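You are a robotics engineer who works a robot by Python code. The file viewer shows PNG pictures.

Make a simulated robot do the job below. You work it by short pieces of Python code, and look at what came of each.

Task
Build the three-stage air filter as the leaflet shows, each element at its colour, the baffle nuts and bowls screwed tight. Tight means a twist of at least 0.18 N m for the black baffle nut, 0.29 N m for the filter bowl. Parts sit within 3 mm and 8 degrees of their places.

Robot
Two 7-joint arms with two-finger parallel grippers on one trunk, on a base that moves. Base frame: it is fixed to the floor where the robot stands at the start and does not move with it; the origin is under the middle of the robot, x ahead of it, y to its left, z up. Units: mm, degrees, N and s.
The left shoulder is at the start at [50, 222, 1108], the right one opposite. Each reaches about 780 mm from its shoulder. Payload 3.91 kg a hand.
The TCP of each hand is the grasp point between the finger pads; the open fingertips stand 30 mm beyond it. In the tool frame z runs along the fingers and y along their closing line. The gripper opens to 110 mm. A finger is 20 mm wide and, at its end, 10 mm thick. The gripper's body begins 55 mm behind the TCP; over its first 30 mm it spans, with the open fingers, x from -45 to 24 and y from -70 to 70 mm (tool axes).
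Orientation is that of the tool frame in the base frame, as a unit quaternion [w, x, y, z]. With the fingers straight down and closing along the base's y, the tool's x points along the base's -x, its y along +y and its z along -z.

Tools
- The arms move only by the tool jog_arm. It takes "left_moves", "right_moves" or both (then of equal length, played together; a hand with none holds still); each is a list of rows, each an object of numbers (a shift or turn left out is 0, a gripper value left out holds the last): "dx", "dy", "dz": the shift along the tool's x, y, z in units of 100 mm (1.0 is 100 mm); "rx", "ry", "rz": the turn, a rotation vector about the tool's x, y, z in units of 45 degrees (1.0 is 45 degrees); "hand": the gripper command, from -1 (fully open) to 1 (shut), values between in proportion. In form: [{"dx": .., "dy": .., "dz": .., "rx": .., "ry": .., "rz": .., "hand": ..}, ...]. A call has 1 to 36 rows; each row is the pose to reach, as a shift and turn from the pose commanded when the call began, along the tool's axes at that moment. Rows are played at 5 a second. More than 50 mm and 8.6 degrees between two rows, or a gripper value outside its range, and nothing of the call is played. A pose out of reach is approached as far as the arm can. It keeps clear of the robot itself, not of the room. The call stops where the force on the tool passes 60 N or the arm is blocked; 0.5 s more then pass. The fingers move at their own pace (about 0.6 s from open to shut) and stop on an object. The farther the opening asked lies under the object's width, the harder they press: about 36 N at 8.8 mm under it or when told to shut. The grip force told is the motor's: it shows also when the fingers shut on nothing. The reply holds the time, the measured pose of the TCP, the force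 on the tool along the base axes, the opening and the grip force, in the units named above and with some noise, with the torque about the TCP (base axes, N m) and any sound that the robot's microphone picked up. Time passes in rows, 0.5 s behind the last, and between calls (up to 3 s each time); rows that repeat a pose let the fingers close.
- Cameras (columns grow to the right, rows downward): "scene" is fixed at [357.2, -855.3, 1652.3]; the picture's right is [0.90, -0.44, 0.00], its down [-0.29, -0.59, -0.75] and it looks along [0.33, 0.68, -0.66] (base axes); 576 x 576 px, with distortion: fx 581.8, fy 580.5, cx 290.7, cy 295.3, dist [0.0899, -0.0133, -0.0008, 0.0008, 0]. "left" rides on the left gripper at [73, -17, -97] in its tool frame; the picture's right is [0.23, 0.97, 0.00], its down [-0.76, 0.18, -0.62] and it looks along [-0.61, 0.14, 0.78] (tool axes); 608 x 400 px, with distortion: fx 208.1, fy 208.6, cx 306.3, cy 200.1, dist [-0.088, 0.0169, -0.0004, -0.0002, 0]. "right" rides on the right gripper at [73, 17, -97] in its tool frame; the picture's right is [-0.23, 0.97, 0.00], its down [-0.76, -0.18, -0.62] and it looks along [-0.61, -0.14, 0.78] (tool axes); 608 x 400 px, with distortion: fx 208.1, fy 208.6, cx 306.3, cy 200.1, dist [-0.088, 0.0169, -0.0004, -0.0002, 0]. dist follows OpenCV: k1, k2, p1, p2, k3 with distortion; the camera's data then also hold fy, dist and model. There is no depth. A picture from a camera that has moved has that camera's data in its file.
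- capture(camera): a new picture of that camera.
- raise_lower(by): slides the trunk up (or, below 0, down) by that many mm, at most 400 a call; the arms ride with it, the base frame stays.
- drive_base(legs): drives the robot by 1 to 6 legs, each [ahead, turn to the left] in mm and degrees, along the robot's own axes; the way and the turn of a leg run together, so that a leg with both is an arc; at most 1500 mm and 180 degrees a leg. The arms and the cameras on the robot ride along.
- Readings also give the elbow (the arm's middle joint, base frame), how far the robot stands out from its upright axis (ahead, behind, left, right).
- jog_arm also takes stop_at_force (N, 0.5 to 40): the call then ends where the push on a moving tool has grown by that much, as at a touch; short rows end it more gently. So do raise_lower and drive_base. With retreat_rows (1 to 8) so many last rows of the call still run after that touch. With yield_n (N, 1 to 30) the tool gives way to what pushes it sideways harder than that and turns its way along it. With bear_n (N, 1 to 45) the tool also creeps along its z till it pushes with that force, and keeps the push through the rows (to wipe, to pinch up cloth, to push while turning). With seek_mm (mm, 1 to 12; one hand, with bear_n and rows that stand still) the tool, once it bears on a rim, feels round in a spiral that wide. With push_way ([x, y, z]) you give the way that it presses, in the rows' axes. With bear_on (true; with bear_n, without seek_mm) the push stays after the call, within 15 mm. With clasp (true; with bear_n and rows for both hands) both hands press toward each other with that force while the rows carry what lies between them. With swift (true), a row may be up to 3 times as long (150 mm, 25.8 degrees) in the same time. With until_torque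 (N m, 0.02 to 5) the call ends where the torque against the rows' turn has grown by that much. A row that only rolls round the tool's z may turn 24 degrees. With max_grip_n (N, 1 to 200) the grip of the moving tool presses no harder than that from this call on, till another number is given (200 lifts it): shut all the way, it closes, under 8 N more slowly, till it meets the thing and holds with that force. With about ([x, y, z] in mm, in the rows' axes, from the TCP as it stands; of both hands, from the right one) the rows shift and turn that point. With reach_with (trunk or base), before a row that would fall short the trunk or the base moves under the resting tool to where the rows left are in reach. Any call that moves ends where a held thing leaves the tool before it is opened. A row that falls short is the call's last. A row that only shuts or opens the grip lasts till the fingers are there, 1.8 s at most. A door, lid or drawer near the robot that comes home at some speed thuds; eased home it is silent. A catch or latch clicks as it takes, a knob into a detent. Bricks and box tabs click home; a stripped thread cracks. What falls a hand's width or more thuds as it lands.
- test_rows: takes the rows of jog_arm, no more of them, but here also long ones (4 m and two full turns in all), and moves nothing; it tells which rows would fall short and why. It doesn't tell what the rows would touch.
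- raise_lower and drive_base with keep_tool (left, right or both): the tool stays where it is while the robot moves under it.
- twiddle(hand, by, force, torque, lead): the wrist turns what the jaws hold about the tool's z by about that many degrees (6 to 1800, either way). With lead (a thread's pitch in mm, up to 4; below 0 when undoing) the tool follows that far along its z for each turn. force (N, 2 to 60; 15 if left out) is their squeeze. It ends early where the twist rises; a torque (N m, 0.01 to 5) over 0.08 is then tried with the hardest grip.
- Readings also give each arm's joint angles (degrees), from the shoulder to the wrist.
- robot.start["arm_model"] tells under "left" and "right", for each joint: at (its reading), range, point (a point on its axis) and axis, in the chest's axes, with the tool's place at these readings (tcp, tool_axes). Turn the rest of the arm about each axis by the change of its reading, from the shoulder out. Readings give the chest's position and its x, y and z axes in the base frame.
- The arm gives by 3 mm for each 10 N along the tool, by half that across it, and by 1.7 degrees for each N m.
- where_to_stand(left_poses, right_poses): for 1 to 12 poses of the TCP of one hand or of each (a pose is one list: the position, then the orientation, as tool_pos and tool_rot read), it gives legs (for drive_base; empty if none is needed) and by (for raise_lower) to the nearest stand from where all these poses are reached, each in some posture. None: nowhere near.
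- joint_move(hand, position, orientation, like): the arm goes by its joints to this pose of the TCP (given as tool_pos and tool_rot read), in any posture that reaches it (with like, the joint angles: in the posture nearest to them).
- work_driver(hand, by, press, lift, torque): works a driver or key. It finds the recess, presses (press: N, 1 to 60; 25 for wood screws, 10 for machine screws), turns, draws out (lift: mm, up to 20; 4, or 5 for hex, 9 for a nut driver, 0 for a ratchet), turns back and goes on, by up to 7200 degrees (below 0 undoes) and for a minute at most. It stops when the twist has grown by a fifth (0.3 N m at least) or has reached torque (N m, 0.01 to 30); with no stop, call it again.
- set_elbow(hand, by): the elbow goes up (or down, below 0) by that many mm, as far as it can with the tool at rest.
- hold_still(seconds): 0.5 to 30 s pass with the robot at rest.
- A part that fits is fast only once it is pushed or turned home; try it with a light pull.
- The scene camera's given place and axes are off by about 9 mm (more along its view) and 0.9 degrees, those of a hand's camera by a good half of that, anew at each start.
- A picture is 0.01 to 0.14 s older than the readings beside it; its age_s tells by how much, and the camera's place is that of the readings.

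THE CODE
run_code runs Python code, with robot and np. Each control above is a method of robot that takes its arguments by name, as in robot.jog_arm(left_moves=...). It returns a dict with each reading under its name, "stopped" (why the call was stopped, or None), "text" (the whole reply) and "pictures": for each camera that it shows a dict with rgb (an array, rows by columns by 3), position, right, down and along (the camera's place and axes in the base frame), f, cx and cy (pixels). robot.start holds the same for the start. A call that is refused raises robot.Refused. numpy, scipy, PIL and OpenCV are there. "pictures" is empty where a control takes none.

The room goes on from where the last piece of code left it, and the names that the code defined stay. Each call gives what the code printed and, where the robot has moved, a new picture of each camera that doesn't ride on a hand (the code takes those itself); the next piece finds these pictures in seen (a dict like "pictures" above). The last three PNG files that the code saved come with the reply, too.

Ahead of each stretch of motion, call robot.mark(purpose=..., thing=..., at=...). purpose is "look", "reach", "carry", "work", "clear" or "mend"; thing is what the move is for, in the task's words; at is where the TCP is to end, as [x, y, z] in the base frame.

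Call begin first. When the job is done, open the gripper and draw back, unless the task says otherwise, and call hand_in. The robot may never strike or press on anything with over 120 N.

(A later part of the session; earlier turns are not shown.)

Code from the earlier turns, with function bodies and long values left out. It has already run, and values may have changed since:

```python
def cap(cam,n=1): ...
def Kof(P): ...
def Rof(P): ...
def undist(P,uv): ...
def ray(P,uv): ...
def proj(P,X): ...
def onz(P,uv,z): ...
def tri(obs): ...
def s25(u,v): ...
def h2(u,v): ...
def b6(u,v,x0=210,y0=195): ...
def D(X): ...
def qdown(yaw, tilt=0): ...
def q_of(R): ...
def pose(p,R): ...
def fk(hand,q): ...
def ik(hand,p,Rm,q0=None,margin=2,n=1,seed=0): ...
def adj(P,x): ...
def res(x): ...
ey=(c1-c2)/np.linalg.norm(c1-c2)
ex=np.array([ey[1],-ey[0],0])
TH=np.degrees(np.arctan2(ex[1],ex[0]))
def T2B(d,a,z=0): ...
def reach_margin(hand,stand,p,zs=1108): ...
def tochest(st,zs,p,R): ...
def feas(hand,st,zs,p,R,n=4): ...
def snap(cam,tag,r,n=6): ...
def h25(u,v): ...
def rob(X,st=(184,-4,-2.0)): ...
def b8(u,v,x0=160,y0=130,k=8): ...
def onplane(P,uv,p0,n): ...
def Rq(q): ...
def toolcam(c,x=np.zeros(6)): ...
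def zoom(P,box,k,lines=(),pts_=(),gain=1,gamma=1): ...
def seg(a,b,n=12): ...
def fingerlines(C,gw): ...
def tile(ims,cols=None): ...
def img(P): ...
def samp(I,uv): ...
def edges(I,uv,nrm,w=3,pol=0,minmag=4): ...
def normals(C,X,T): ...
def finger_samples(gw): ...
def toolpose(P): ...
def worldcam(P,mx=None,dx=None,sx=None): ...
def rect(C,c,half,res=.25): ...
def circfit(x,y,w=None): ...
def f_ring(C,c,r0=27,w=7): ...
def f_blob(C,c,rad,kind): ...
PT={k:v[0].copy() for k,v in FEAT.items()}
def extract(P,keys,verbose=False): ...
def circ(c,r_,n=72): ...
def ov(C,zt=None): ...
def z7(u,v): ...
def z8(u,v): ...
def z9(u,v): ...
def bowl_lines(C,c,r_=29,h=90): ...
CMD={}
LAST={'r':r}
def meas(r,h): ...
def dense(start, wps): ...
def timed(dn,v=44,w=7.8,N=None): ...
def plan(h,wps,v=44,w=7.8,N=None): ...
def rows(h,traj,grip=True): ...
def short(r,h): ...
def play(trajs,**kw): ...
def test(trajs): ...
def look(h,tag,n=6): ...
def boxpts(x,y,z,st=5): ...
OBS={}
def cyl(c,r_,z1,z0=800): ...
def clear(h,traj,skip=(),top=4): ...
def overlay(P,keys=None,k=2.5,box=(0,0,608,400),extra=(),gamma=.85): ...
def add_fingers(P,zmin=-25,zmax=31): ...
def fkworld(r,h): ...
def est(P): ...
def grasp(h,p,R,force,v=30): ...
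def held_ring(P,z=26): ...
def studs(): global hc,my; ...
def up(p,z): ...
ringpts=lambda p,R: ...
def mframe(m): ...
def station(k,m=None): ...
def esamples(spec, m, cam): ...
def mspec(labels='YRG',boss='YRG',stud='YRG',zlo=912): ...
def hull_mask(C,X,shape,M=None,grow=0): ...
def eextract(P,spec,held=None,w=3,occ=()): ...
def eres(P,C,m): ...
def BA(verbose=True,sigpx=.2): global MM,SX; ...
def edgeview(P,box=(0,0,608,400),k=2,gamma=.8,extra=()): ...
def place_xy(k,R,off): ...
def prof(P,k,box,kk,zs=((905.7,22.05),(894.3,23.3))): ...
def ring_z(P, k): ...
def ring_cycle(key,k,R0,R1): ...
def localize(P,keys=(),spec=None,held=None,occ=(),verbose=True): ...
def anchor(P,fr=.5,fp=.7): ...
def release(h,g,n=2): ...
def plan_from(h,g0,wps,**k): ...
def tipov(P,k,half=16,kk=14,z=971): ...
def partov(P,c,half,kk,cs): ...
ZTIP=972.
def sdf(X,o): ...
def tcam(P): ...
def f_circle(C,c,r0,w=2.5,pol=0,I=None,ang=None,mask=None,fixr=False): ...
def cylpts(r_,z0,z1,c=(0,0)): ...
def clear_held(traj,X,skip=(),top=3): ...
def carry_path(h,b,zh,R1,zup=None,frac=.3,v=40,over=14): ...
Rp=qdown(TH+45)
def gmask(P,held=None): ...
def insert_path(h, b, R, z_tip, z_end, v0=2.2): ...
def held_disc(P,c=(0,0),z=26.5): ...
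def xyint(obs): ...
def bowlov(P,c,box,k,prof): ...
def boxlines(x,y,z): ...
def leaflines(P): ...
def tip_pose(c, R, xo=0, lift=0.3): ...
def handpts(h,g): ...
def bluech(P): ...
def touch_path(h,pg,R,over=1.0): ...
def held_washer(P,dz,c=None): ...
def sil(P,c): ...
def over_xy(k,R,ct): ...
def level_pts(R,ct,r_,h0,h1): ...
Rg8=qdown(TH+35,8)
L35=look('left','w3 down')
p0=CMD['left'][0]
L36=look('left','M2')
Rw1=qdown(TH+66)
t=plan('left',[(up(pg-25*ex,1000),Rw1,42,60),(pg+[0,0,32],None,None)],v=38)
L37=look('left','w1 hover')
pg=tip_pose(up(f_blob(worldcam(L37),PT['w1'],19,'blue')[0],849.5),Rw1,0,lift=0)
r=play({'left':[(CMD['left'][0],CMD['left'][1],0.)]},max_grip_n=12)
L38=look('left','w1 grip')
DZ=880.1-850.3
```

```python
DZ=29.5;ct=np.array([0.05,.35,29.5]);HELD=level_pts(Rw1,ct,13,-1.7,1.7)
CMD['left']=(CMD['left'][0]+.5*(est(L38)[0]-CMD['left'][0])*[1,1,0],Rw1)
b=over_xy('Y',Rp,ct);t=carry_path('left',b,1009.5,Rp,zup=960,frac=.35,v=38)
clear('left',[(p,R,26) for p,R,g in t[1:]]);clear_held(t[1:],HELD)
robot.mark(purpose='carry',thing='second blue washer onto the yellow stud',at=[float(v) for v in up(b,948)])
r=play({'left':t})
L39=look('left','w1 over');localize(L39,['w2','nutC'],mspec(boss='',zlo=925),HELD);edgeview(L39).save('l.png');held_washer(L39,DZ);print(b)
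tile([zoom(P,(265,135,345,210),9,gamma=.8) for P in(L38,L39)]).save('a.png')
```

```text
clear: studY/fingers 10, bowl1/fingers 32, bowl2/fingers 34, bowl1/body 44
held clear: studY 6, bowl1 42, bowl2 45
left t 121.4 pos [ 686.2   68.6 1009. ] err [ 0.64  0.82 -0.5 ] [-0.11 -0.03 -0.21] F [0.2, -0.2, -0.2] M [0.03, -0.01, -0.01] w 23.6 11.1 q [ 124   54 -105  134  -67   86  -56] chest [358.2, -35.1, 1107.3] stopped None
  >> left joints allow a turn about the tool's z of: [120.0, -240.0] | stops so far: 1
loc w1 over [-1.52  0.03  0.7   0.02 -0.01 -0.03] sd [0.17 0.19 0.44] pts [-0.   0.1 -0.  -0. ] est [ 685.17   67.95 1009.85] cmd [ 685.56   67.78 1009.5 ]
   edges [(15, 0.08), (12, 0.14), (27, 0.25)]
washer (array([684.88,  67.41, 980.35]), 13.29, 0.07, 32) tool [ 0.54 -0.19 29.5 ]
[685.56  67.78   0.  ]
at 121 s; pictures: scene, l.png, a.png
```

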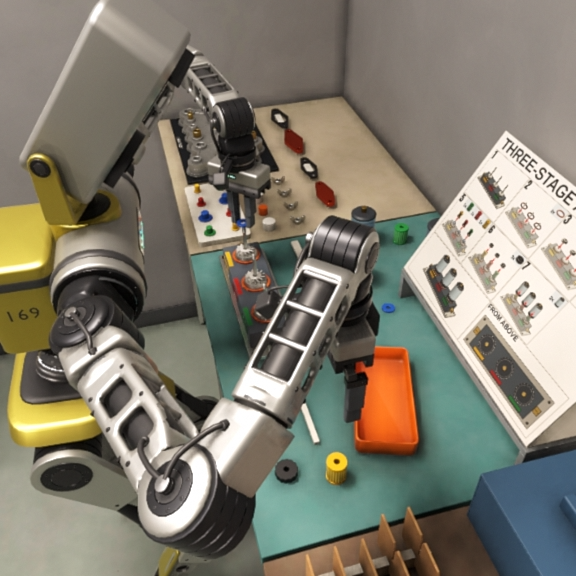

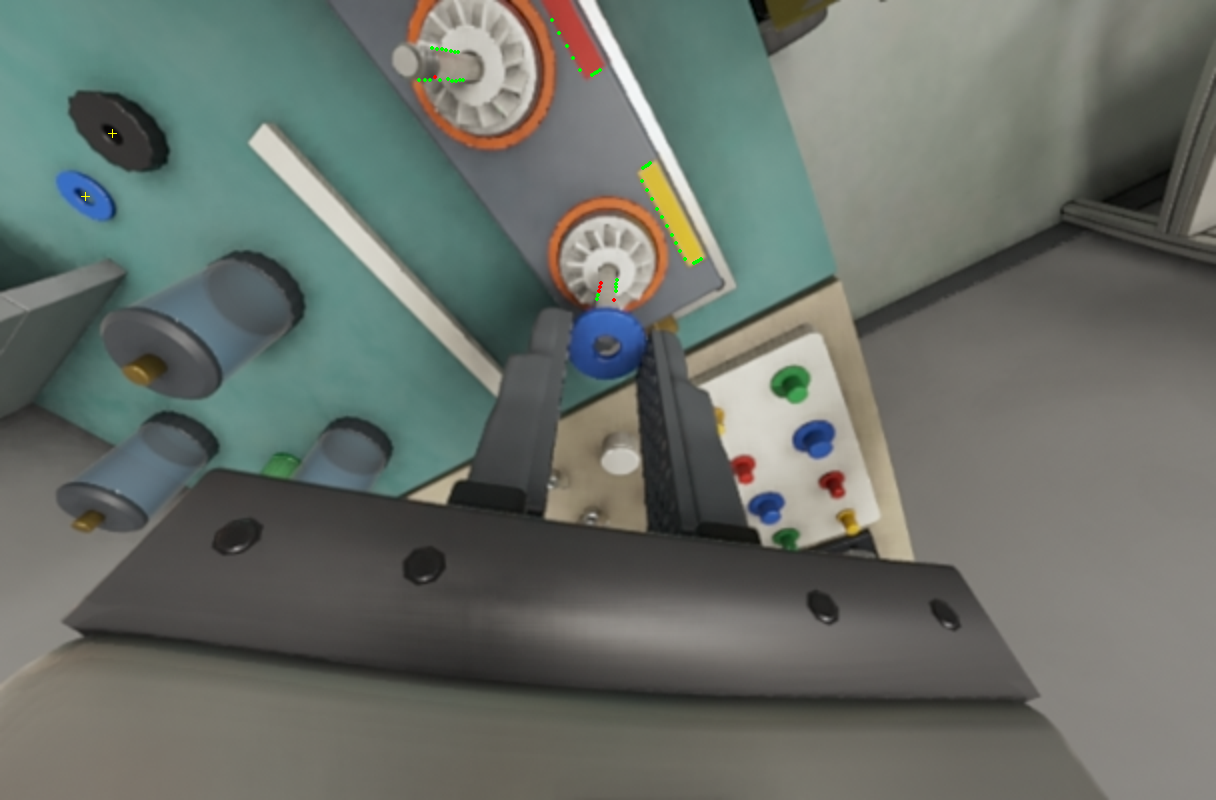

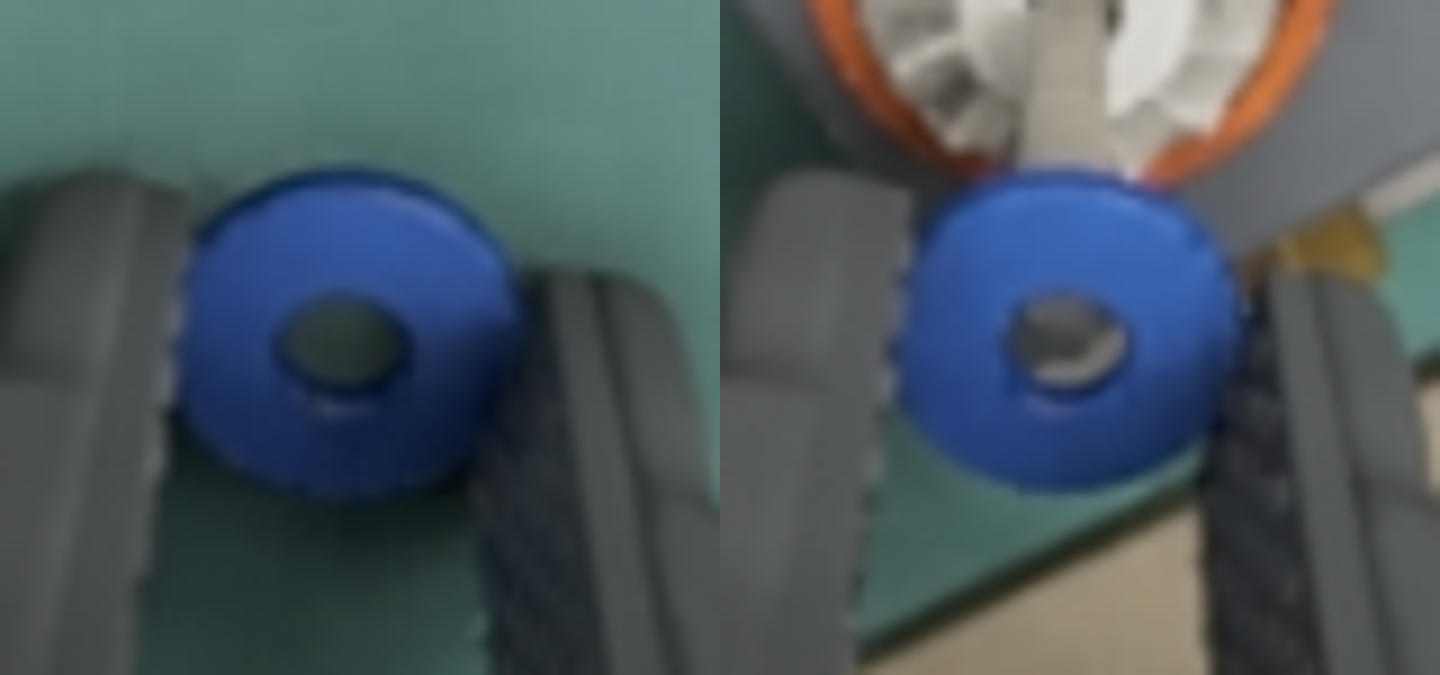

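```python
anchor(L39,fp=.85);ct=np.array([.2,.2,29.5]);b=over_xy('Y',Rp,ct)
t=insert_path('left',b,Rp,ZTIP+31.3,947.8)
r=play({'left':t},stop_at_force=6)
L40=look('left','w1 down');localize(L40,[],mspec(boss='',zlo=925),HELD);edgeview(L40,(100,0,460,270),4).save('a.png');print(b)
for yaw,tilt in((0,0),(-10,0),(-8,3),(-12,4),(-15,5),(-20,6)):
    R=qdown(TH+yaw,tilt);p=tip_pose(up(PT['w2'],849.5),R);print('w2',yaw,tilt,end=' ');clear('left',[(p,R,42)]);print(feas('left',(358.1,-35.2,-13.1),1108,p,R))
```

```text
anchor [-0.39  0.17  0.35] [-0.16 -0.11 -0.16]
left t 125.0 pos [685.8  67.9 947.3] err [ 0.21 -0.09 -0.5 ] [ 0.03 -0.11 -0.1 ] F [1.1, 0.2, 1.0] M [0.01, -0.03, 0.0] w 23.6 10.5 q [ 117   54 -111  137  -79   79  -53] chest [357.4, -34.9, 1108.7] stopped None
  >> left joints allow a turn about the tool's z of: [120.0, -230.0] | stops so far: 1
loc w1 down [-0.64 -0.92  0.28  0.02 -0.04 -0.02] sd [0.1  0.09 0.45] pts [] est [685.26  67.38 948.03] cmd [685.59  67.99 947.8 ]
   edges [(13, 0.05), (12, 0.17), (24, 0.2)]
[685.59  67.99   0.  ]
w2 0 0 clear: leaf/body 4, bowl1/body 8, leaf/fingers 24, bowl1d/body 24
(array([  96.16,   -1.93, -113.75,   49.65,  -69.31,   76.19, -129.6 ]), np.float64(0.13898472119098337))
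w2 -10 0 clear: leaf/body -1, bowl1/body 9, leaf/fingers 18, bowl1d/body 28
(array([  95.62,   -1.7 , -112.48,   49.65,  -70.65,   76.77, -139.38]), np.float64(0.13210612342258107))
w2 -8 3 clear: leaf/body 6, bowl1/body 6, leaf/fingers 21, bowl1d/body 23
(array([  96.99,    0.27, -113.25,   55.22,  -72.73,   73.31, -133.76]), np.float64(0.05808455940981738))
w2 -12 4 clear: leaf/body 5, bowl1/body 5, leaf/fingers 19, bowl1d/body 24
(array([  97.13,    1.17, -112.86,   57.09,  -74.01,   72.34, -136.53]), np.float64(0.04083635124515398))
w2 -15 5 clear: bowl1/body 5, leaf/body 6, leaf/fingers 18, bowl1d/body 24
(array([  97.28,    2.04, -112.59,   58.9 ,  -75.15,   71.32, -138.36]), np.float64(0.029195541401105588))
w2 -20 6 clear: leaf/body 5, bowl1/body 6, leaf/fingers 15, nutC/fingers 23
(array([  97.24,    3.13, -111.98,   60.73,  -76.45,   70.33, -142.32]), np.float64(0.02321515760908389))
at 125 s; pictures: scene, a.png
```

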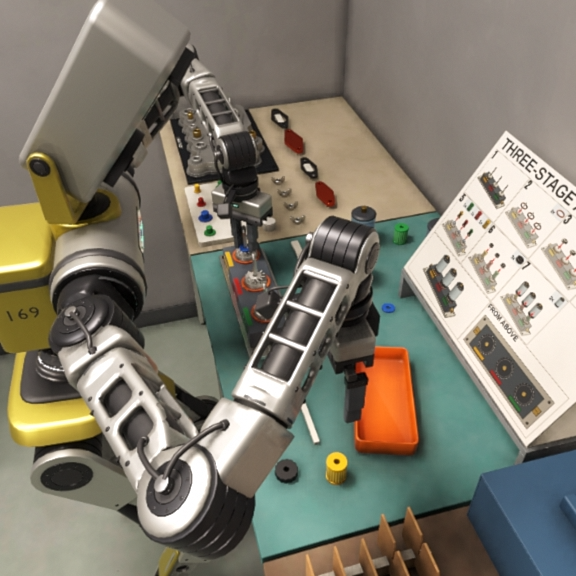

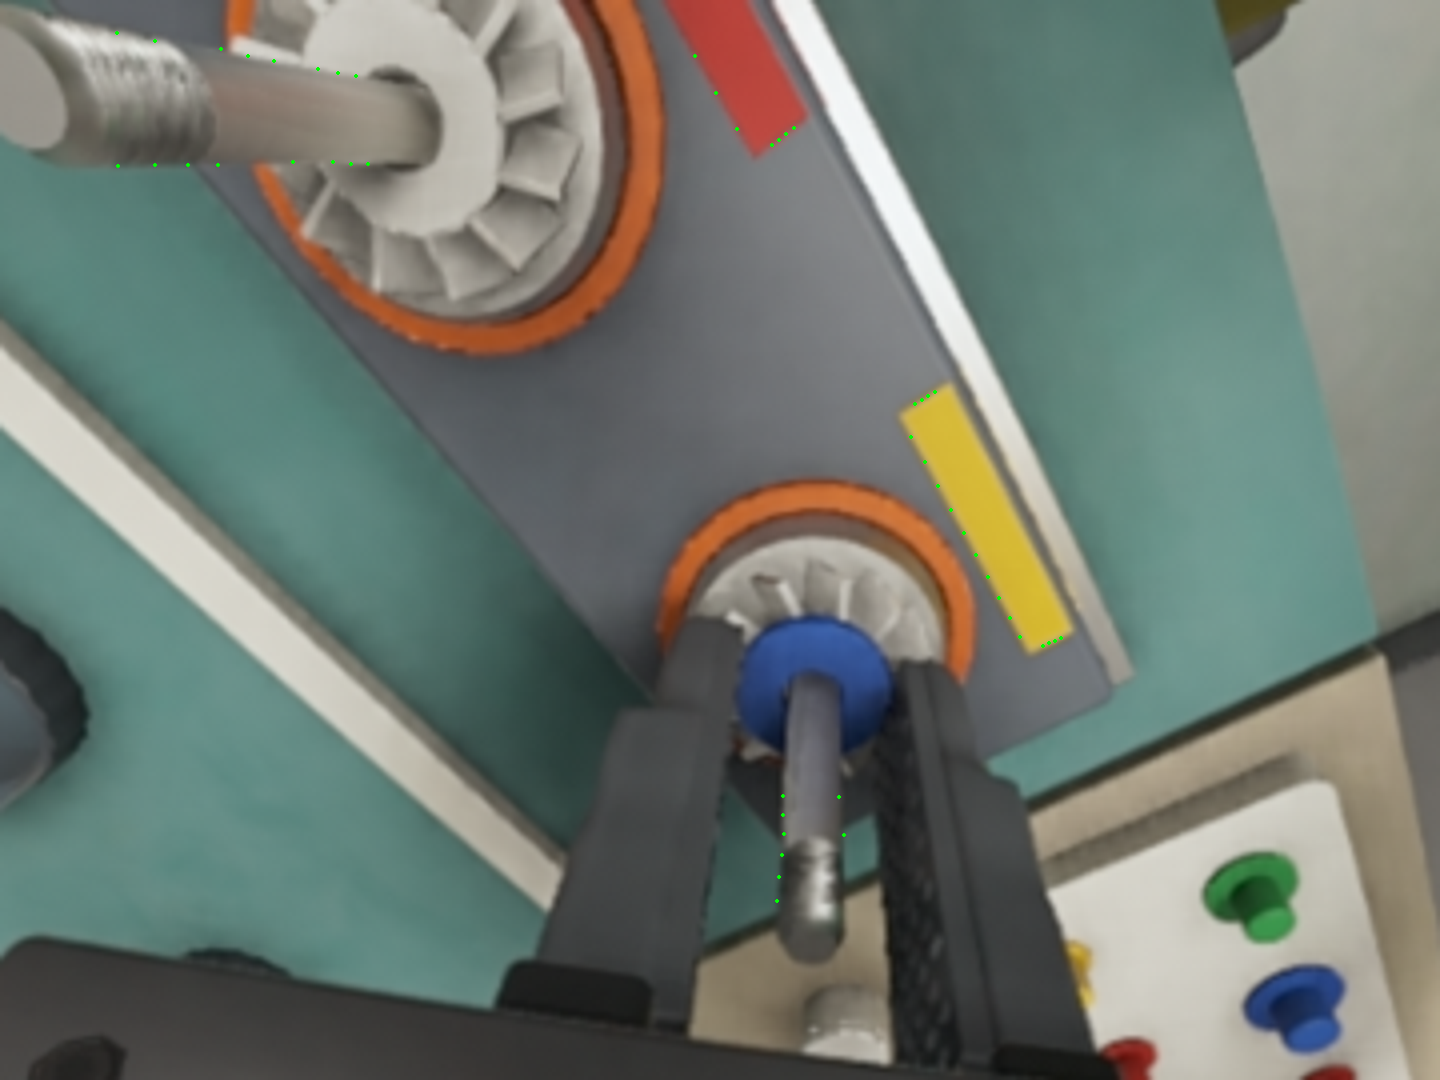

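```python
CMD['left']=(est(L40)[0],Rp);p0=CMD['left'][0]
Rw2=qdown(TH-1,3);pg=tip_pose(up(PT['w2'],849.5),Rw2,0,lift=0);clear('left',[(pg,Rw2,42)])
t=release('left',36,1)+plan_from('left',36,[(up(p0,1030),None,None,22),(up(pg-22*ex-8*ey,1008),Rw2,42,50),(pg+[0,0,32]-2*ex,None,None)],v=38)
clear('left',t[3:],top=6);test({'left':t+[(pg,Rw2,42)]})
robot.mark(purpose='reach',thing='third blue washer',at=[float(v) for v in pg])
r=play({'left':t})
L41=look('left','w2 hover');localize(L41,['w2','nutC']);edgeview(L41).save('l.png')
```

```text
clear: bowl1/body 7, leaf/body 9, bowl1d/body 22, leaf/fingers 25
clear: studY/fingers 21, leaf/body 27, leaf/fingers 27, bowl1/fingers 32, bowl1/body 34, bowl1d/body 35
test: 17 rows; every row is in reach
left t 128.8 pos [ 888.3 -159.5  910.6] err [-0.68  1.27 -1.68] [0.08 0.11 0.09] F [0.5, -0.7, -0.3] M [-0.03, 0.0, 0.0] w 41.8 0.0 q [  96    2 -104   56  -79   80 -125] chest [357.9, -36.2, 1107.0] stopped None
  >> left joints allow a turn about the tool's z of: [40.0, -310.0] | stops so far: 1
loc w2 hover [-0.1   0.6  -0.56  0.01 -0.    0.04] sd [0.25 0.33 0.7 ] pts [ 2.3 -0.1 -0.9  0. ] est [ 888.85 -159.1   910.32] cmd [ 888.98 -160.77  912.28]
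at 129 s; pictures: scene, l.png
```

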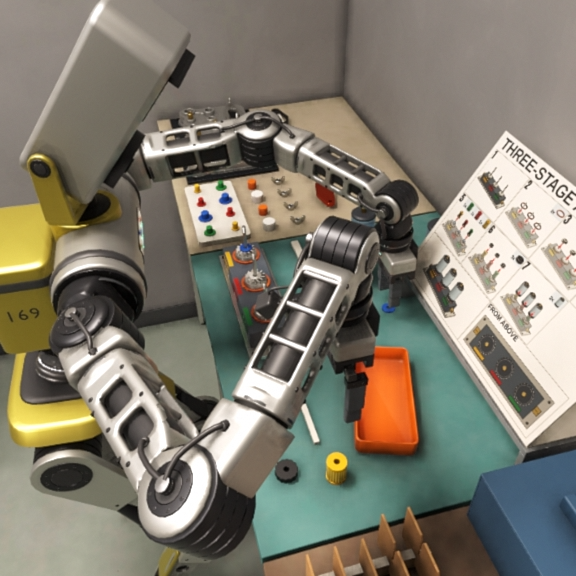

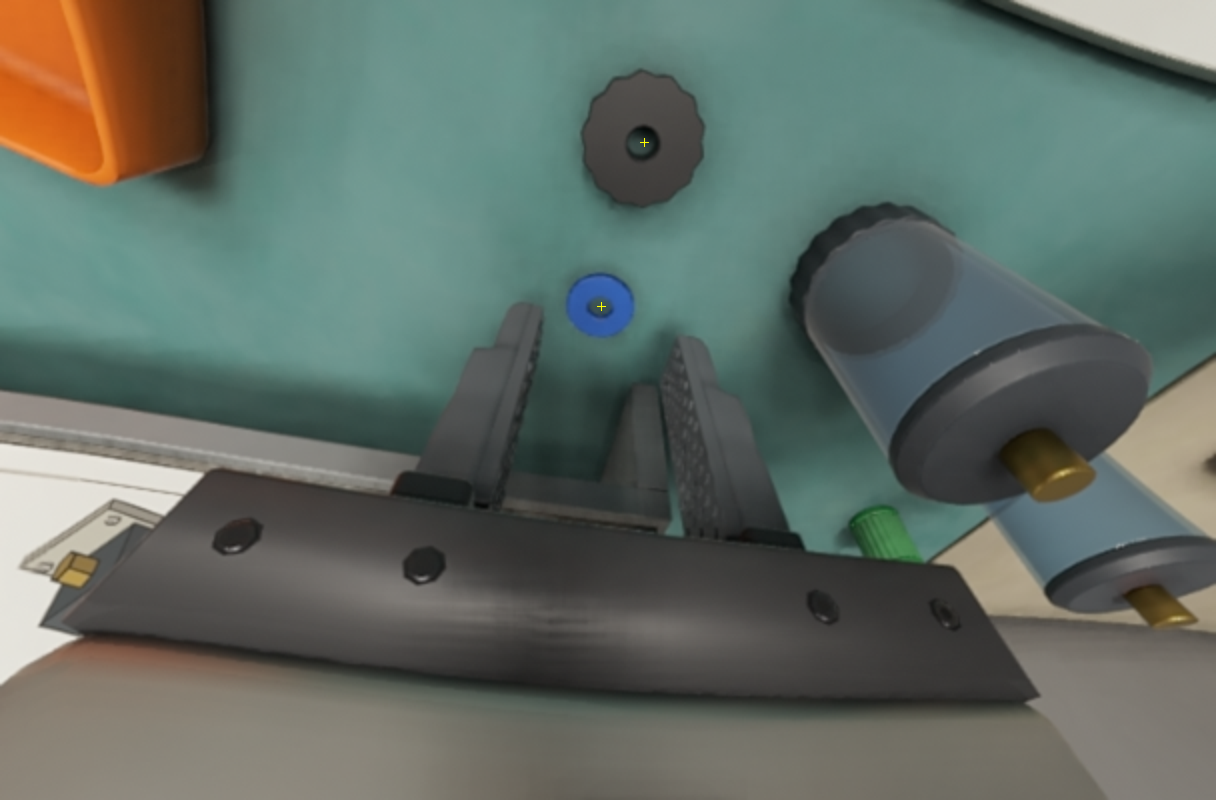

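```python
anchor(L41,fp=.75)
pg=tip_pose(up(f_blob(worldcam(L41),PT['w2'],19,'blue')[0],849.5),Rw2,0,lift=0)
r=play({'left':touch_path('left',pg,Rw2,.8)},stop_at_force=2.5)
r=play({'left':[(CMD['left'][0],CMD['left'][1],0.)]},max_grip_n=12)
L42=look('left','w2 grip');localize(L42,['nutC']);print(pg)
DZ=pg[2]+.1-850.3;ct,a=held_washer(L42,DZ);edgeview(L42).save('l.png')
```

```text
anchor [-0.12  1.67 -1.96] [0.05 0.15 0.18]
left t 131.0 pos [ 891.7 -161.7  879.8] err [ 0.71 -0.    0.32] [0.19 0.1  0.1 ] F [-0.9, -0.4, 2.5] M [-0.03, 0.03, -0.01] w 41.8 0.0 q [  94    1 -107   54  -79   77 -126] chest [357.5, -36.6, 1107.2] stopped None
  >> left joints allow a turn about the tool's z of: [40.0, -300.0] | stops so far: 1
left t 133.0 pos [ 891.7 -161.7  879.8] err [ 0.71 -0.    0.32] [0.06 0.   0.32] F [-0.2, -0.5, 0.8] M [0.03, 0.01, -0.01] w 24.0 11.0 q [  94    1 -107   54  -79   77 -126] chest [357.6, -36.6, 1107.1] stopped None
  >> left joints allow a turn about the tool's z of: [40.0, -300.0] | stops so far: 1
loc w2 grip [-1.24  0.14 -0.13  0.    0.    0.  ] sd [0.26 0.25 1.05] pts [ 0.  -0.1] est [ 890.8  -161.97  880.23] cmd [ 890.99 -161.7   879.48]
[ 890.99 -161.7   880.28]
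washer (array([ 892.61, -162.32,  850.15]), 13.17, 0.36, 56) tool [-0.3  -0.01 30.13]
at 133 s; pictures: scene, l.png
```

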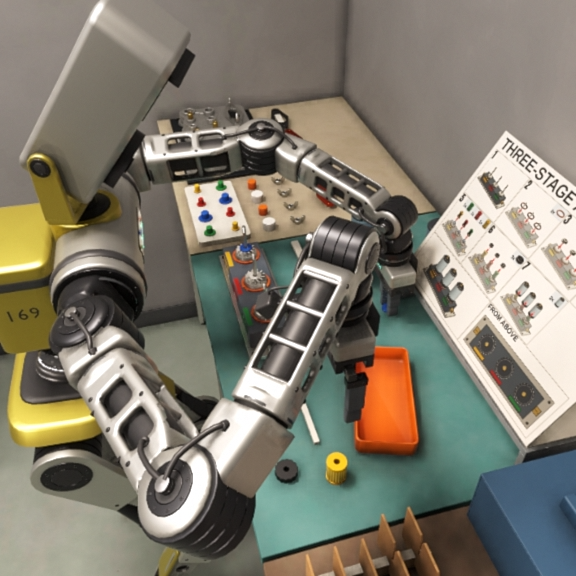

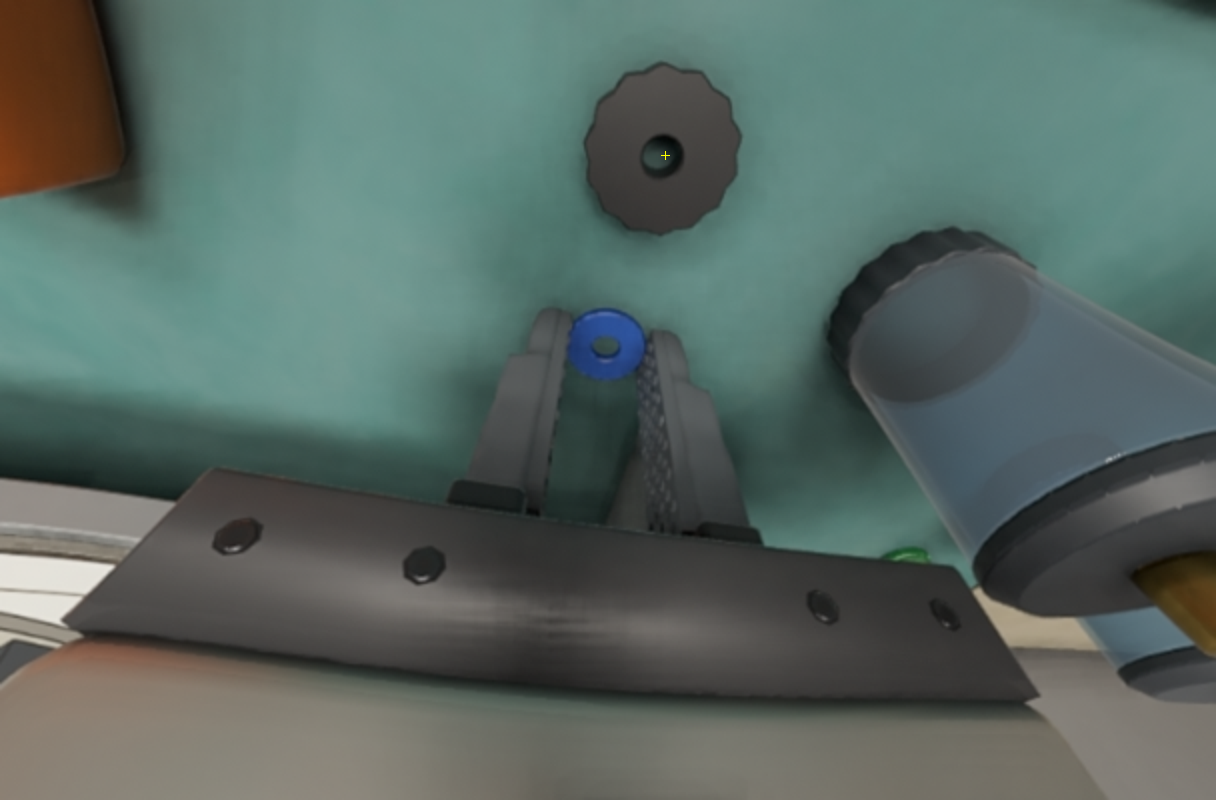

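```python
DZ=29.9;ct=np.array([-.1,.1,29.95]);HELD=level_pts(Rw2,ct,13,-1.7,1.7);p0=CMD['left'][0]
Rp3=qdown(TH+40,3);b=over_xy('R',Rp3,ct)
t=plan('left',[(up(p0-6*ex-3*ey,965),None,None,30),(up(.65*p0+.35*b,1022),None,None,45),(up(b,1024),Rp3,None,30),(up(b,1010),None,None)],v=38)
clear('left',[(p,R,26) for p,R,g in t[1:]]);clear_held(t[1:],HELD)
robot.mark(purpose='carry',thing='third blue washer onto the red stud',at=[float(v) for v in up(b,948)])
r=play({'left':t})
L43=look('left','w2 over');localize(L43,['h2'],mspec(boss='',zlo=925),HELD);edgeview(L43).save('l.png');held_washer(L43,DZ);print(b)
tile([zoom(P,(265,135,345,210),9,gamma=.8) for P in(L42,L43)]).save('a.png')
```

```text
clear: studR/fingers 11, leaf/fingers 28, leaf/body 31, nutC/fingers 39
held clear: studR 6, leaf 25, nutC 37
left t 136.0 pos [ 665.4  -22.2 1010.7] err [-2.25 -0.81  0.7 ] [ 0.28 -0.01 -0.1 ] F [0.1, -0.3, -0.3] M [0.0, -0.01, 0.0] w 24.0 10.5 q [ 123   31 -102  127  -66   81  -47] chest [357.5, -36.6, 1107.3] stopped None
  >> left joints allow a turn about the tool's z of: [130.0, -260.0] | stops so far: 1
loc w2 over [ 0.91 -1.26 -1.05  0.42 -0.05  0.09] sd [0.21 0.25 0.33] pts [ 0.6 18.3] est [ 667.12  -22.88 1009.63] cmd [ 667.65  -21.39 1010.  ]
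   edges [(21, 0.05), (20, 0.13), (29, 0.29)]
washer (array([668.47, -21.95, 979.73]), 13.2, 0.39, 53) tool [ 0.16 -0.14 29.94]
[667.65 -21.39   0.  ]
at 136 s; pictures: scene, l.png, a.png
```

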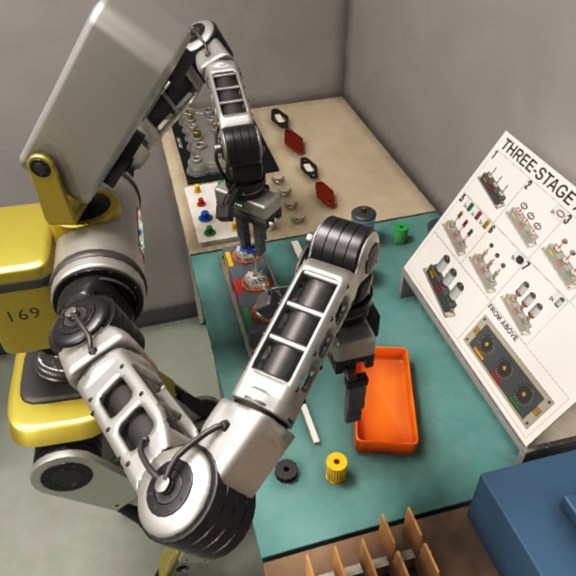

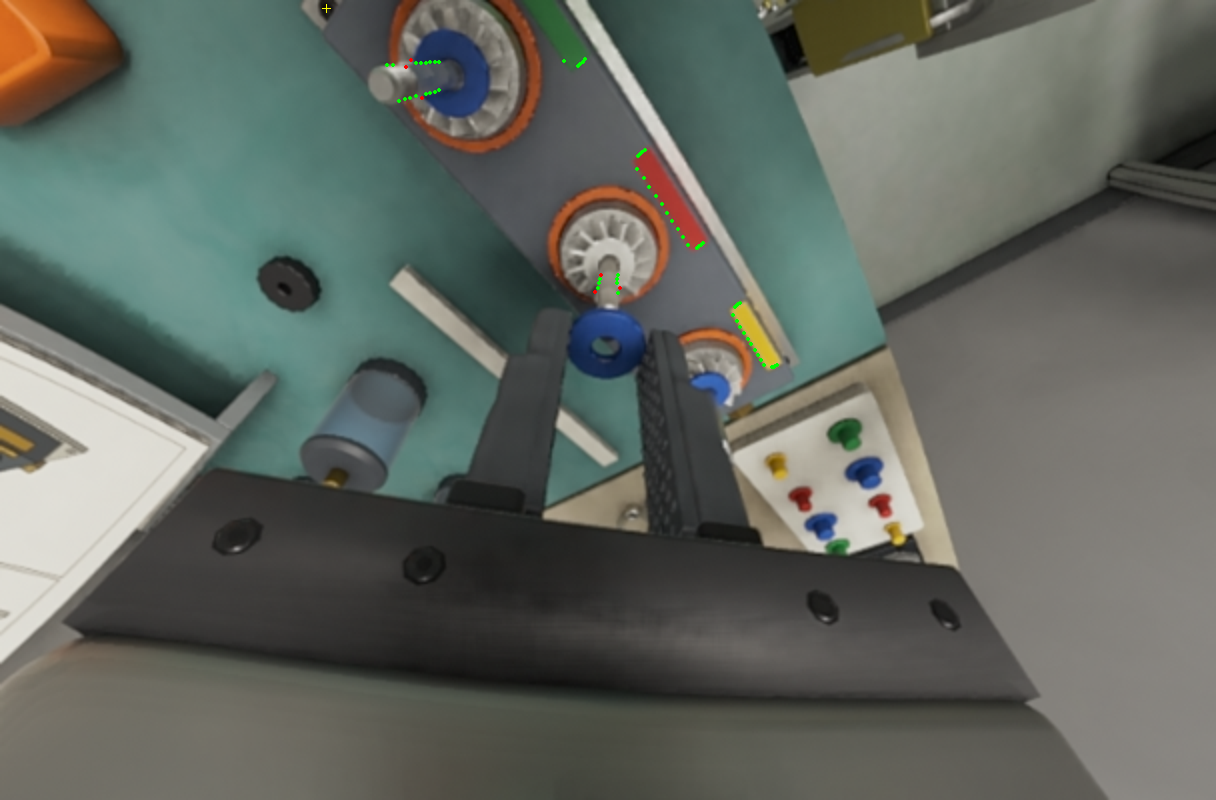

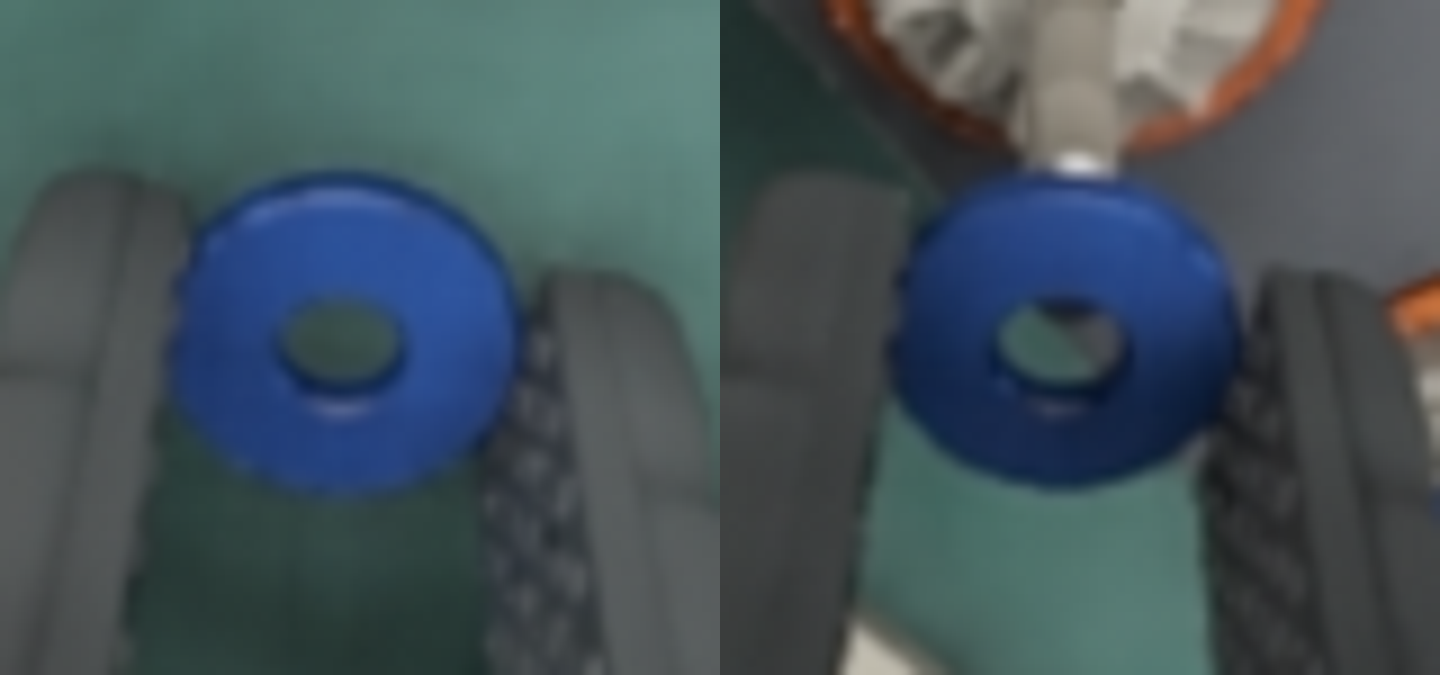

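```python
L43['dx']=np.zeros(6);localize(L43,['nutC'],mspec(boss='',zlo=925),HELD)
anchor(L43,fp=.85);ct=np.array([.1,0,29.95]);b=over_xy('R',Rp3,ct)
t=insert_path('left',b,Rp3,ZTIP+31.7,948.3)
r=play({'left':t},stop_at_force=6)
L44=look('left','w2 down');localize(L44,['nutC'],mspec(boss='',zlo=925),HELD);edgeview(L44,(100,0,460,270),4).save('a.png');print(b)
```

```text
loc w2 over [ 0.93 -0.69 -0.19  0.03  0.03 -0.01] sd [0.17 0.17 0.34] pts [ 0.2 -0.2] est [ 667.14  -22.31 1010.5 ] cmd [ 667.65  -21.39 1010.  ]
   edges [(21, 0.06), (20, 0.06), (27, 0.17)]
anchor [-0.51 -0.92  0.5 ] [ 0.29 -0.03 -0.08]
left t 139.6 pos [667.6 -22.  948.1] err [-0.17 -0.8  -0.2 ] [ 0.14  0.08 -0.1 ] F [0.7, 0.7, 1.7] M [0.03, -0.02, 0.0] w 23.6 10.7 q [ 117   29 -109  130  -76   74  -43] chest [357.5, -36.6, 1106.9] stopped None
  >> left joints allow a turn about the tool's z of: [130.0, -250.0] | stops so far: 1
loc w2 down [-0.19 -0.1   0.71  0.11  0.    0.04] sd [0.08 0.08 0.23] pts [ 0.2 -0. ] est [667.83 -22.07 948.87] cmd [667.77 -21.2  948.3 ]
   edges [(21, 0.07), (20, 0.12), (25, 0.19)]
[667.77 -21.2    0.  ]
at 140 s; pictures: scene, a.png
```

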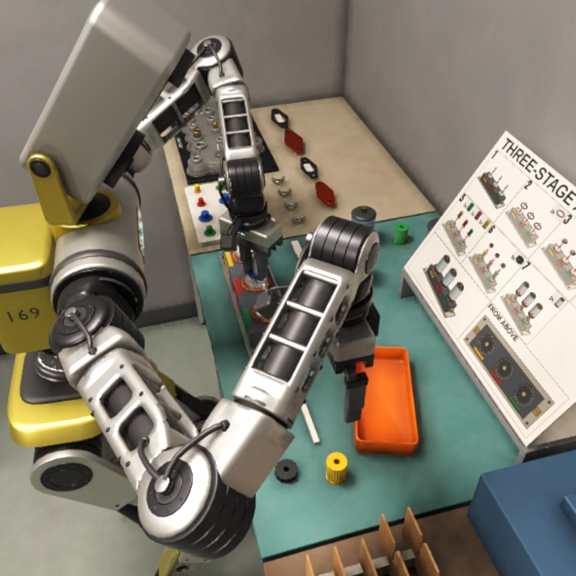

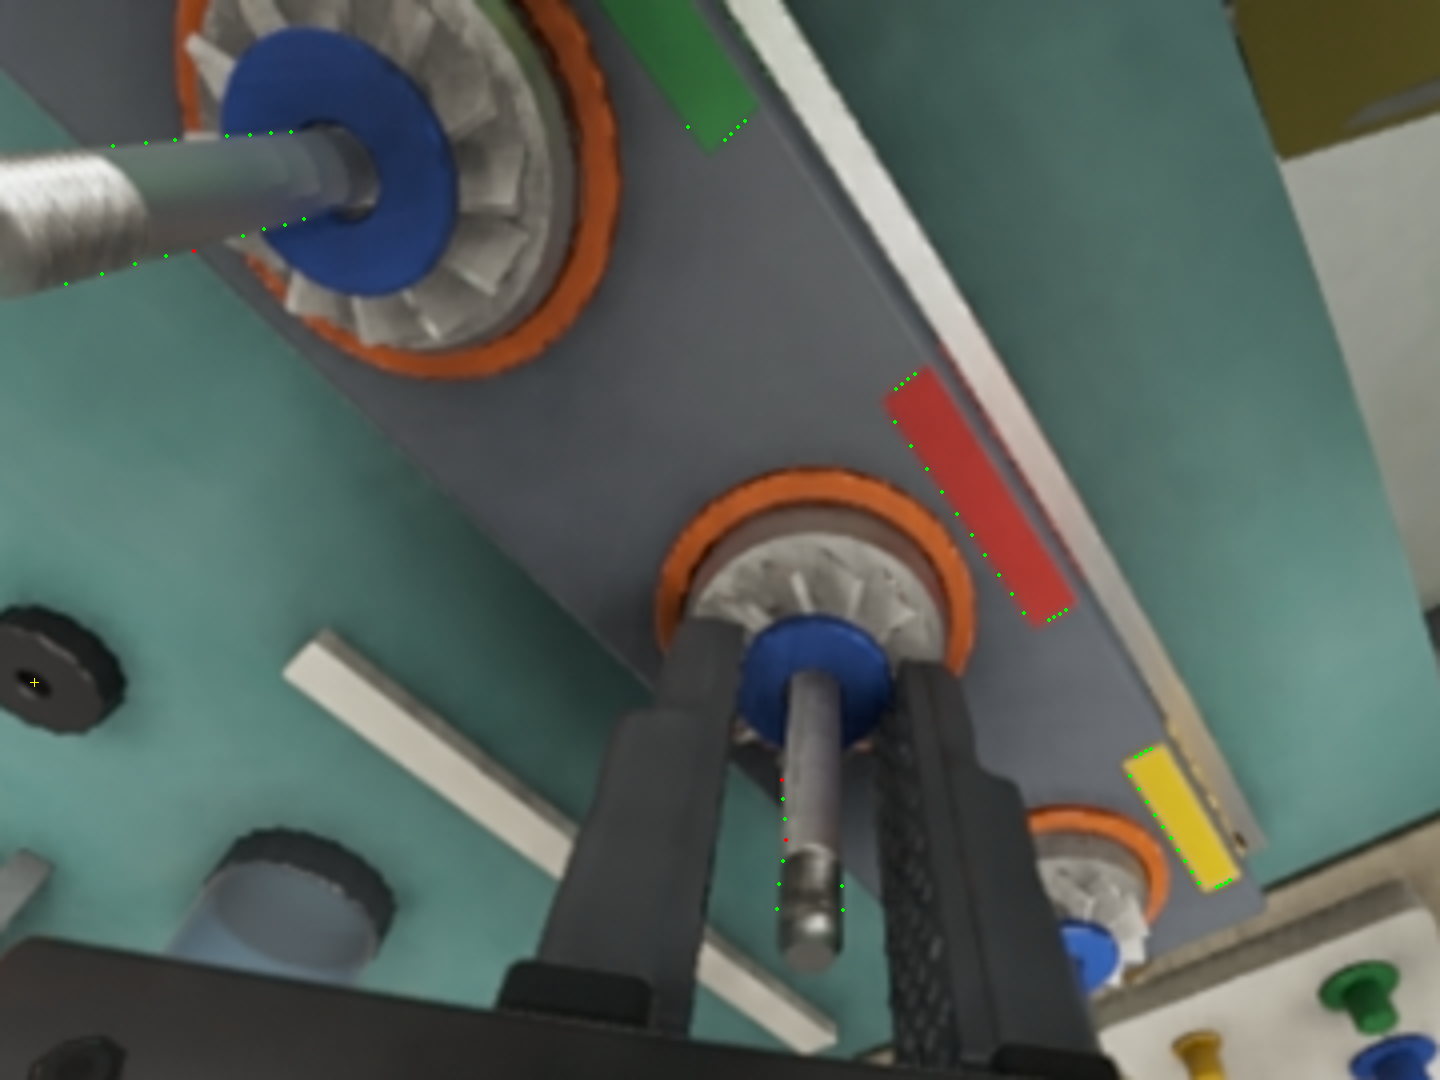

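```python
PT['green']=np.array([1037.9,16.0,887.3]);OBS['green']=cyl(PT['green'],15.5,887.5)
for k in'YRG':OBS['disc'+k]=cyl(PT['b'+k],19.5,918.7)
def grip_pose(c,R,zt=21):
    return np.array(c,float)-R.apply([0,0,zt])
ST=(357.6,-36.3,-13.1)
for yaw,tilt in((0,8),(5,8),(15,8),(25,9),(-5,8)):
    R=qdown(TH+yaw,tilt);p=grip_pose(up(PT['green'],876),R);print(yaw,tilt,p,end=' ');clear('left',[(p,R,48)],skip=('green',));print(feas('left',ST,1108,p,R),feas('left',ST,1108,p+[0,0,60],R)[1])
for k,z in(('yel',897),('red',897),('nutA',881),('nutB',881),('nutC',881)):
    for yaw in(0,-30,30):
        q,e=feas('right',ST,1108,up(PT[k],z),qdown(TH+yaw));print(k,yaw,np.round(q).astype(int),'e%.0f'%e,end=' ');clear('right',[(up(PT[k],z),qdown(TH+yaw),50)],skip=(k,),top=2)
for k in'YRG':
    for yaw in(0,-45):
        q,e=feas('right',ST,1108,up(station(k),1000),qdown(TH+yaw));print(k,yaw,np.round(q).astype(int),'e%.0f'%e)
test({'right':plan('right',[(up(PT['nutB'],980),None,None),(up(PT['nutB'],881),None,None)])})
```

```text
0 8 [1035.03   16.53  896.8 ] clear: bowl2d/cam 20, bowl3/fingers 24, bowl3/body 25, bowl2/body 26
(array([  93.35,   13.76, -110.21,   33.75,  -74.86,   74.63, -158.61]), np.float64(0.16297653701398304)) 0.08267854901033951
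5 8 [1034.99   16.28  896.8 ] clear: bowl3/fingers 22, bowl3/body 23, bowl2d/cam 23, bowl2/body 25
(array([  93.54,   13.3 , -111.06,   33.47,  -74.68,   74.72, -153.43]), np.float64(0.17015939946952624)) 0.08761869062470241
15 8 [1034.99   15.77  896.8 ] clear: bowl3/fingers 20, bowl2/body 21, bowl3/body 22, bowl3d/body 24
(array([  93.78,   12.1 , -112.73,   32.32,  -74.13,   75.16, -143.43]), np.float64(0.20649209667333743)) 0.1140138624770227
25 9 [1034.72   15.18  896.74] clear: bowl2/body 16, bowl3/fingers 20, bowl2/fingers 20, bowl3/body 21
(array([  94.37,   11.6 , -114.66,   33.11,  -74.27,   74.79, -132.15]), np.float64(0.18303545880671968)) 0.10004675963124156
-5 8 [1035.08   16.78  896.8 ] clear: bowl2d/cam 18, bowl3/body 27, bowl3/fingers 27, bowl2/body 27
(array([  93.13,   14.14, -109.35,   33.82,  -74.98,   74.62, -163.9 ]), np.float64(0.1619183630719588)) 0.08353631734941341
yel 0 [  73   80  -76  123  -94   89 -140] e0 clear: tray/fingers 26, nutA/fingers 42
yel -30 [  77   80  -81  123  -94   89 -110] e0 clear: tray/fingers 9, nutA/fingers 45
yel 30 [ 131  -20  140  123 -113  -46 -108] e0 clear: nutA/fingers 26, tray/fingers 40
red 0 [ 81  50 -86 139 -96  92 -94] e0 clear: nutB/fingers 14, plate/fingers 40
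red -30 [ 86  50 -91 139 -95  89 -64] e0 clear: nutB/fingers 15, plate/fingers 40
red 30 [  76   50  -81  139  -97   95 -124] e0 clear: nutB/fingers 27, plate/fingers 40
nutA 0 [  70   89  -80  139  -97   84 -132] e0 clear: nutB/fingers 41, yel/fingers 44
nutA -30 [  75   89  -84  139  -97   84 -102] e0 clear: nutB/fingers 47, yel/fingers 50
nutA 30 [  66   89  -75  139  -97   84 -162] e0 clear: yel/fingers 25, nutB/fingers 41
nutB 0 [  76   66  -85  142  -97   90 -106] e16 clear: red/fingers 9, nutA/fingers 46
nutB -30 [ 80  66 -90 142 -97  88 -76] e16 clear: red/fingers 7, red/body 49
nutB 30 [  71   65  -80  142  -98   92 -137] e16 clear: red/fingers 27, nutA/fingers 46
nutC 0 [  85   10  -89   73  -95   89 -119] e0 clear: bowl1/body 7, bowl1d/body 23
nutC -30 [ 86   9 -92  73 -93  87 -89] e0 clear: bowl1/body 7, bowl1d/body 23
nutC 30 [  83    9  -87   73  -97   90 -149] e0 clear: bowl1/body 17, bowl1d/body 31
Y 0 [106 -18 -88  80 -74  90 -85] e0
Y -45 [112 -18 -93  80 -68  84 -42] e0
R 0 [104   0 -86 101 -76  91 -81] e0
R -45 [111   0 -92 101 -70  84 -38] e0
G 0 [101  17 -83 116 -77  94 -83] e0
G -45 [108  17 -90 116 -72  87 -39] e0
test: 9 rows; right hand would fall short: row 5, 6, 7, 8, 9 (row 5: joint 4 at its end (1 is at the shoulder); short by 7.0 mm and 0.0 degrees; the last pose is in reach with the trunk moved by 50.0 mm; with reach_with the robot looks for a place from which the rows are in reach)
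at 140 s; pictures: scene
```

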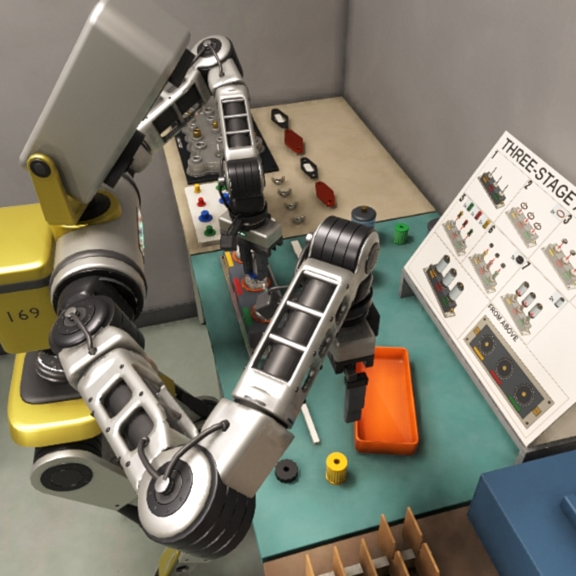

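```python
CMD['left']=(est(L44)[0],Rp3);p0=CMD['left'][0]
R5=look('right','park3');localize(R5,['red','yel','nutA','h2']);CMD['right']=est(R5)
Re=qdown(TH+5,8);pg=grip_pose(up(PT['green'],876),Re)
tL=release('left',36,1)+plan_from('left',36,[(up(p0,1032),None,None,22),(up(pg-12*ex,1003),Re,48,35),(pg+[0,0,38],None,None)],v=38)
Ry=qdown(TH+8);tR=plan('right',[(up(PT['yel'],936),Ry,50)],N=len(tL)-4)
clear('left',tL[3:],top=6);clear('right',tR);test({'left':tL,'right':tR})
robot.mark(purpose='reach',thing='green element (left hand) and yellow element (right hand)',at=[float(v) for v in pg])
r=play({'left':tL,'right':tR})
L45=look('left','green hover');R6=look('right','yel hover');localize(R6,['yel','nutA'])
overlay(L45,['green'],k=2).save('l.png');overlay(R6,k=2).save('r.png')
print(f_circle(worldcam(L45),PT['green'],15.2,pol=-1),PT['green'])
```

```text
loc park3 [-0.19  0.91 -0.35  0.05 -0.01 -0.03] sd [0.39 0.47 0.55] pts [-0.5 -0.  -0.5 -0.2  1.1 -0.1  0.3  0.1] est [ 620.27 -421.5  1079.17] cmd [ 619.7 -422.2 1080. ]
clear: green/fingers 17, bowl3/fingers 22, studR/fingers 23, bowl2d/fingers 30, bowl2/fingers 40, bowl3d/fingers 45
clear: yel/fingers 18, tray/fingers 34, nutA/fingers 58, yel/body 104
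test: 17 rows; every row is in reach
left t 143.4 pos [1035.1   17.4  934.6] err [ 0.11  1.12 -0.2 ] [0.13 0.08 0.3 ] F [0.5, -0.8, 0.2] M [-0.01, -0.03, 0.03] w 47.6 0.0 q [  96   13 -105   32  -79   80 -154] chest [357.6, -36.7, 1107.5] stopped None
  >> left joints allow a turn about the tool's z of: [20.0, -330.0] | right joints allow a turn about the tool's z of: [320.0, -20.0] | stops so far: 1
right t 143.4 pos [ 616.7 -439.9  935.9] err [-1.55 -1.43 -0.1 ] [-0.11  0.   -0.29] F [0.6, 0.3, 0.3] M [-0.02, -0.04, 0.01] w 50.1 0.0 q [  93   81  -89  123  -88   93 -148] chest [357.6, -36.7, 1107.5] stopped None
  >> left joints allow a turn about the tool's z of: [20.0, -330.0] | right joints allow a turn about the tool's z of: [320.0, -20.0] | stops so far: 1
loc yel hover [ 0.38  0.69 -1.11 -0.   -0.01  0.01] sd [0.24 0.22 0.65] pts [ 0.4 -0.4 -0.2  0.3] est [ 617.67 -438.45  934.64] cmd [ 618.25 -438.47  936.  ]
(array([1038.83,   15.69,  887.3 ]), 15.33, 0.28, 47) [1037.9   16.   887.3]
at 143 s; pictures: scene, l.png, r.png
```

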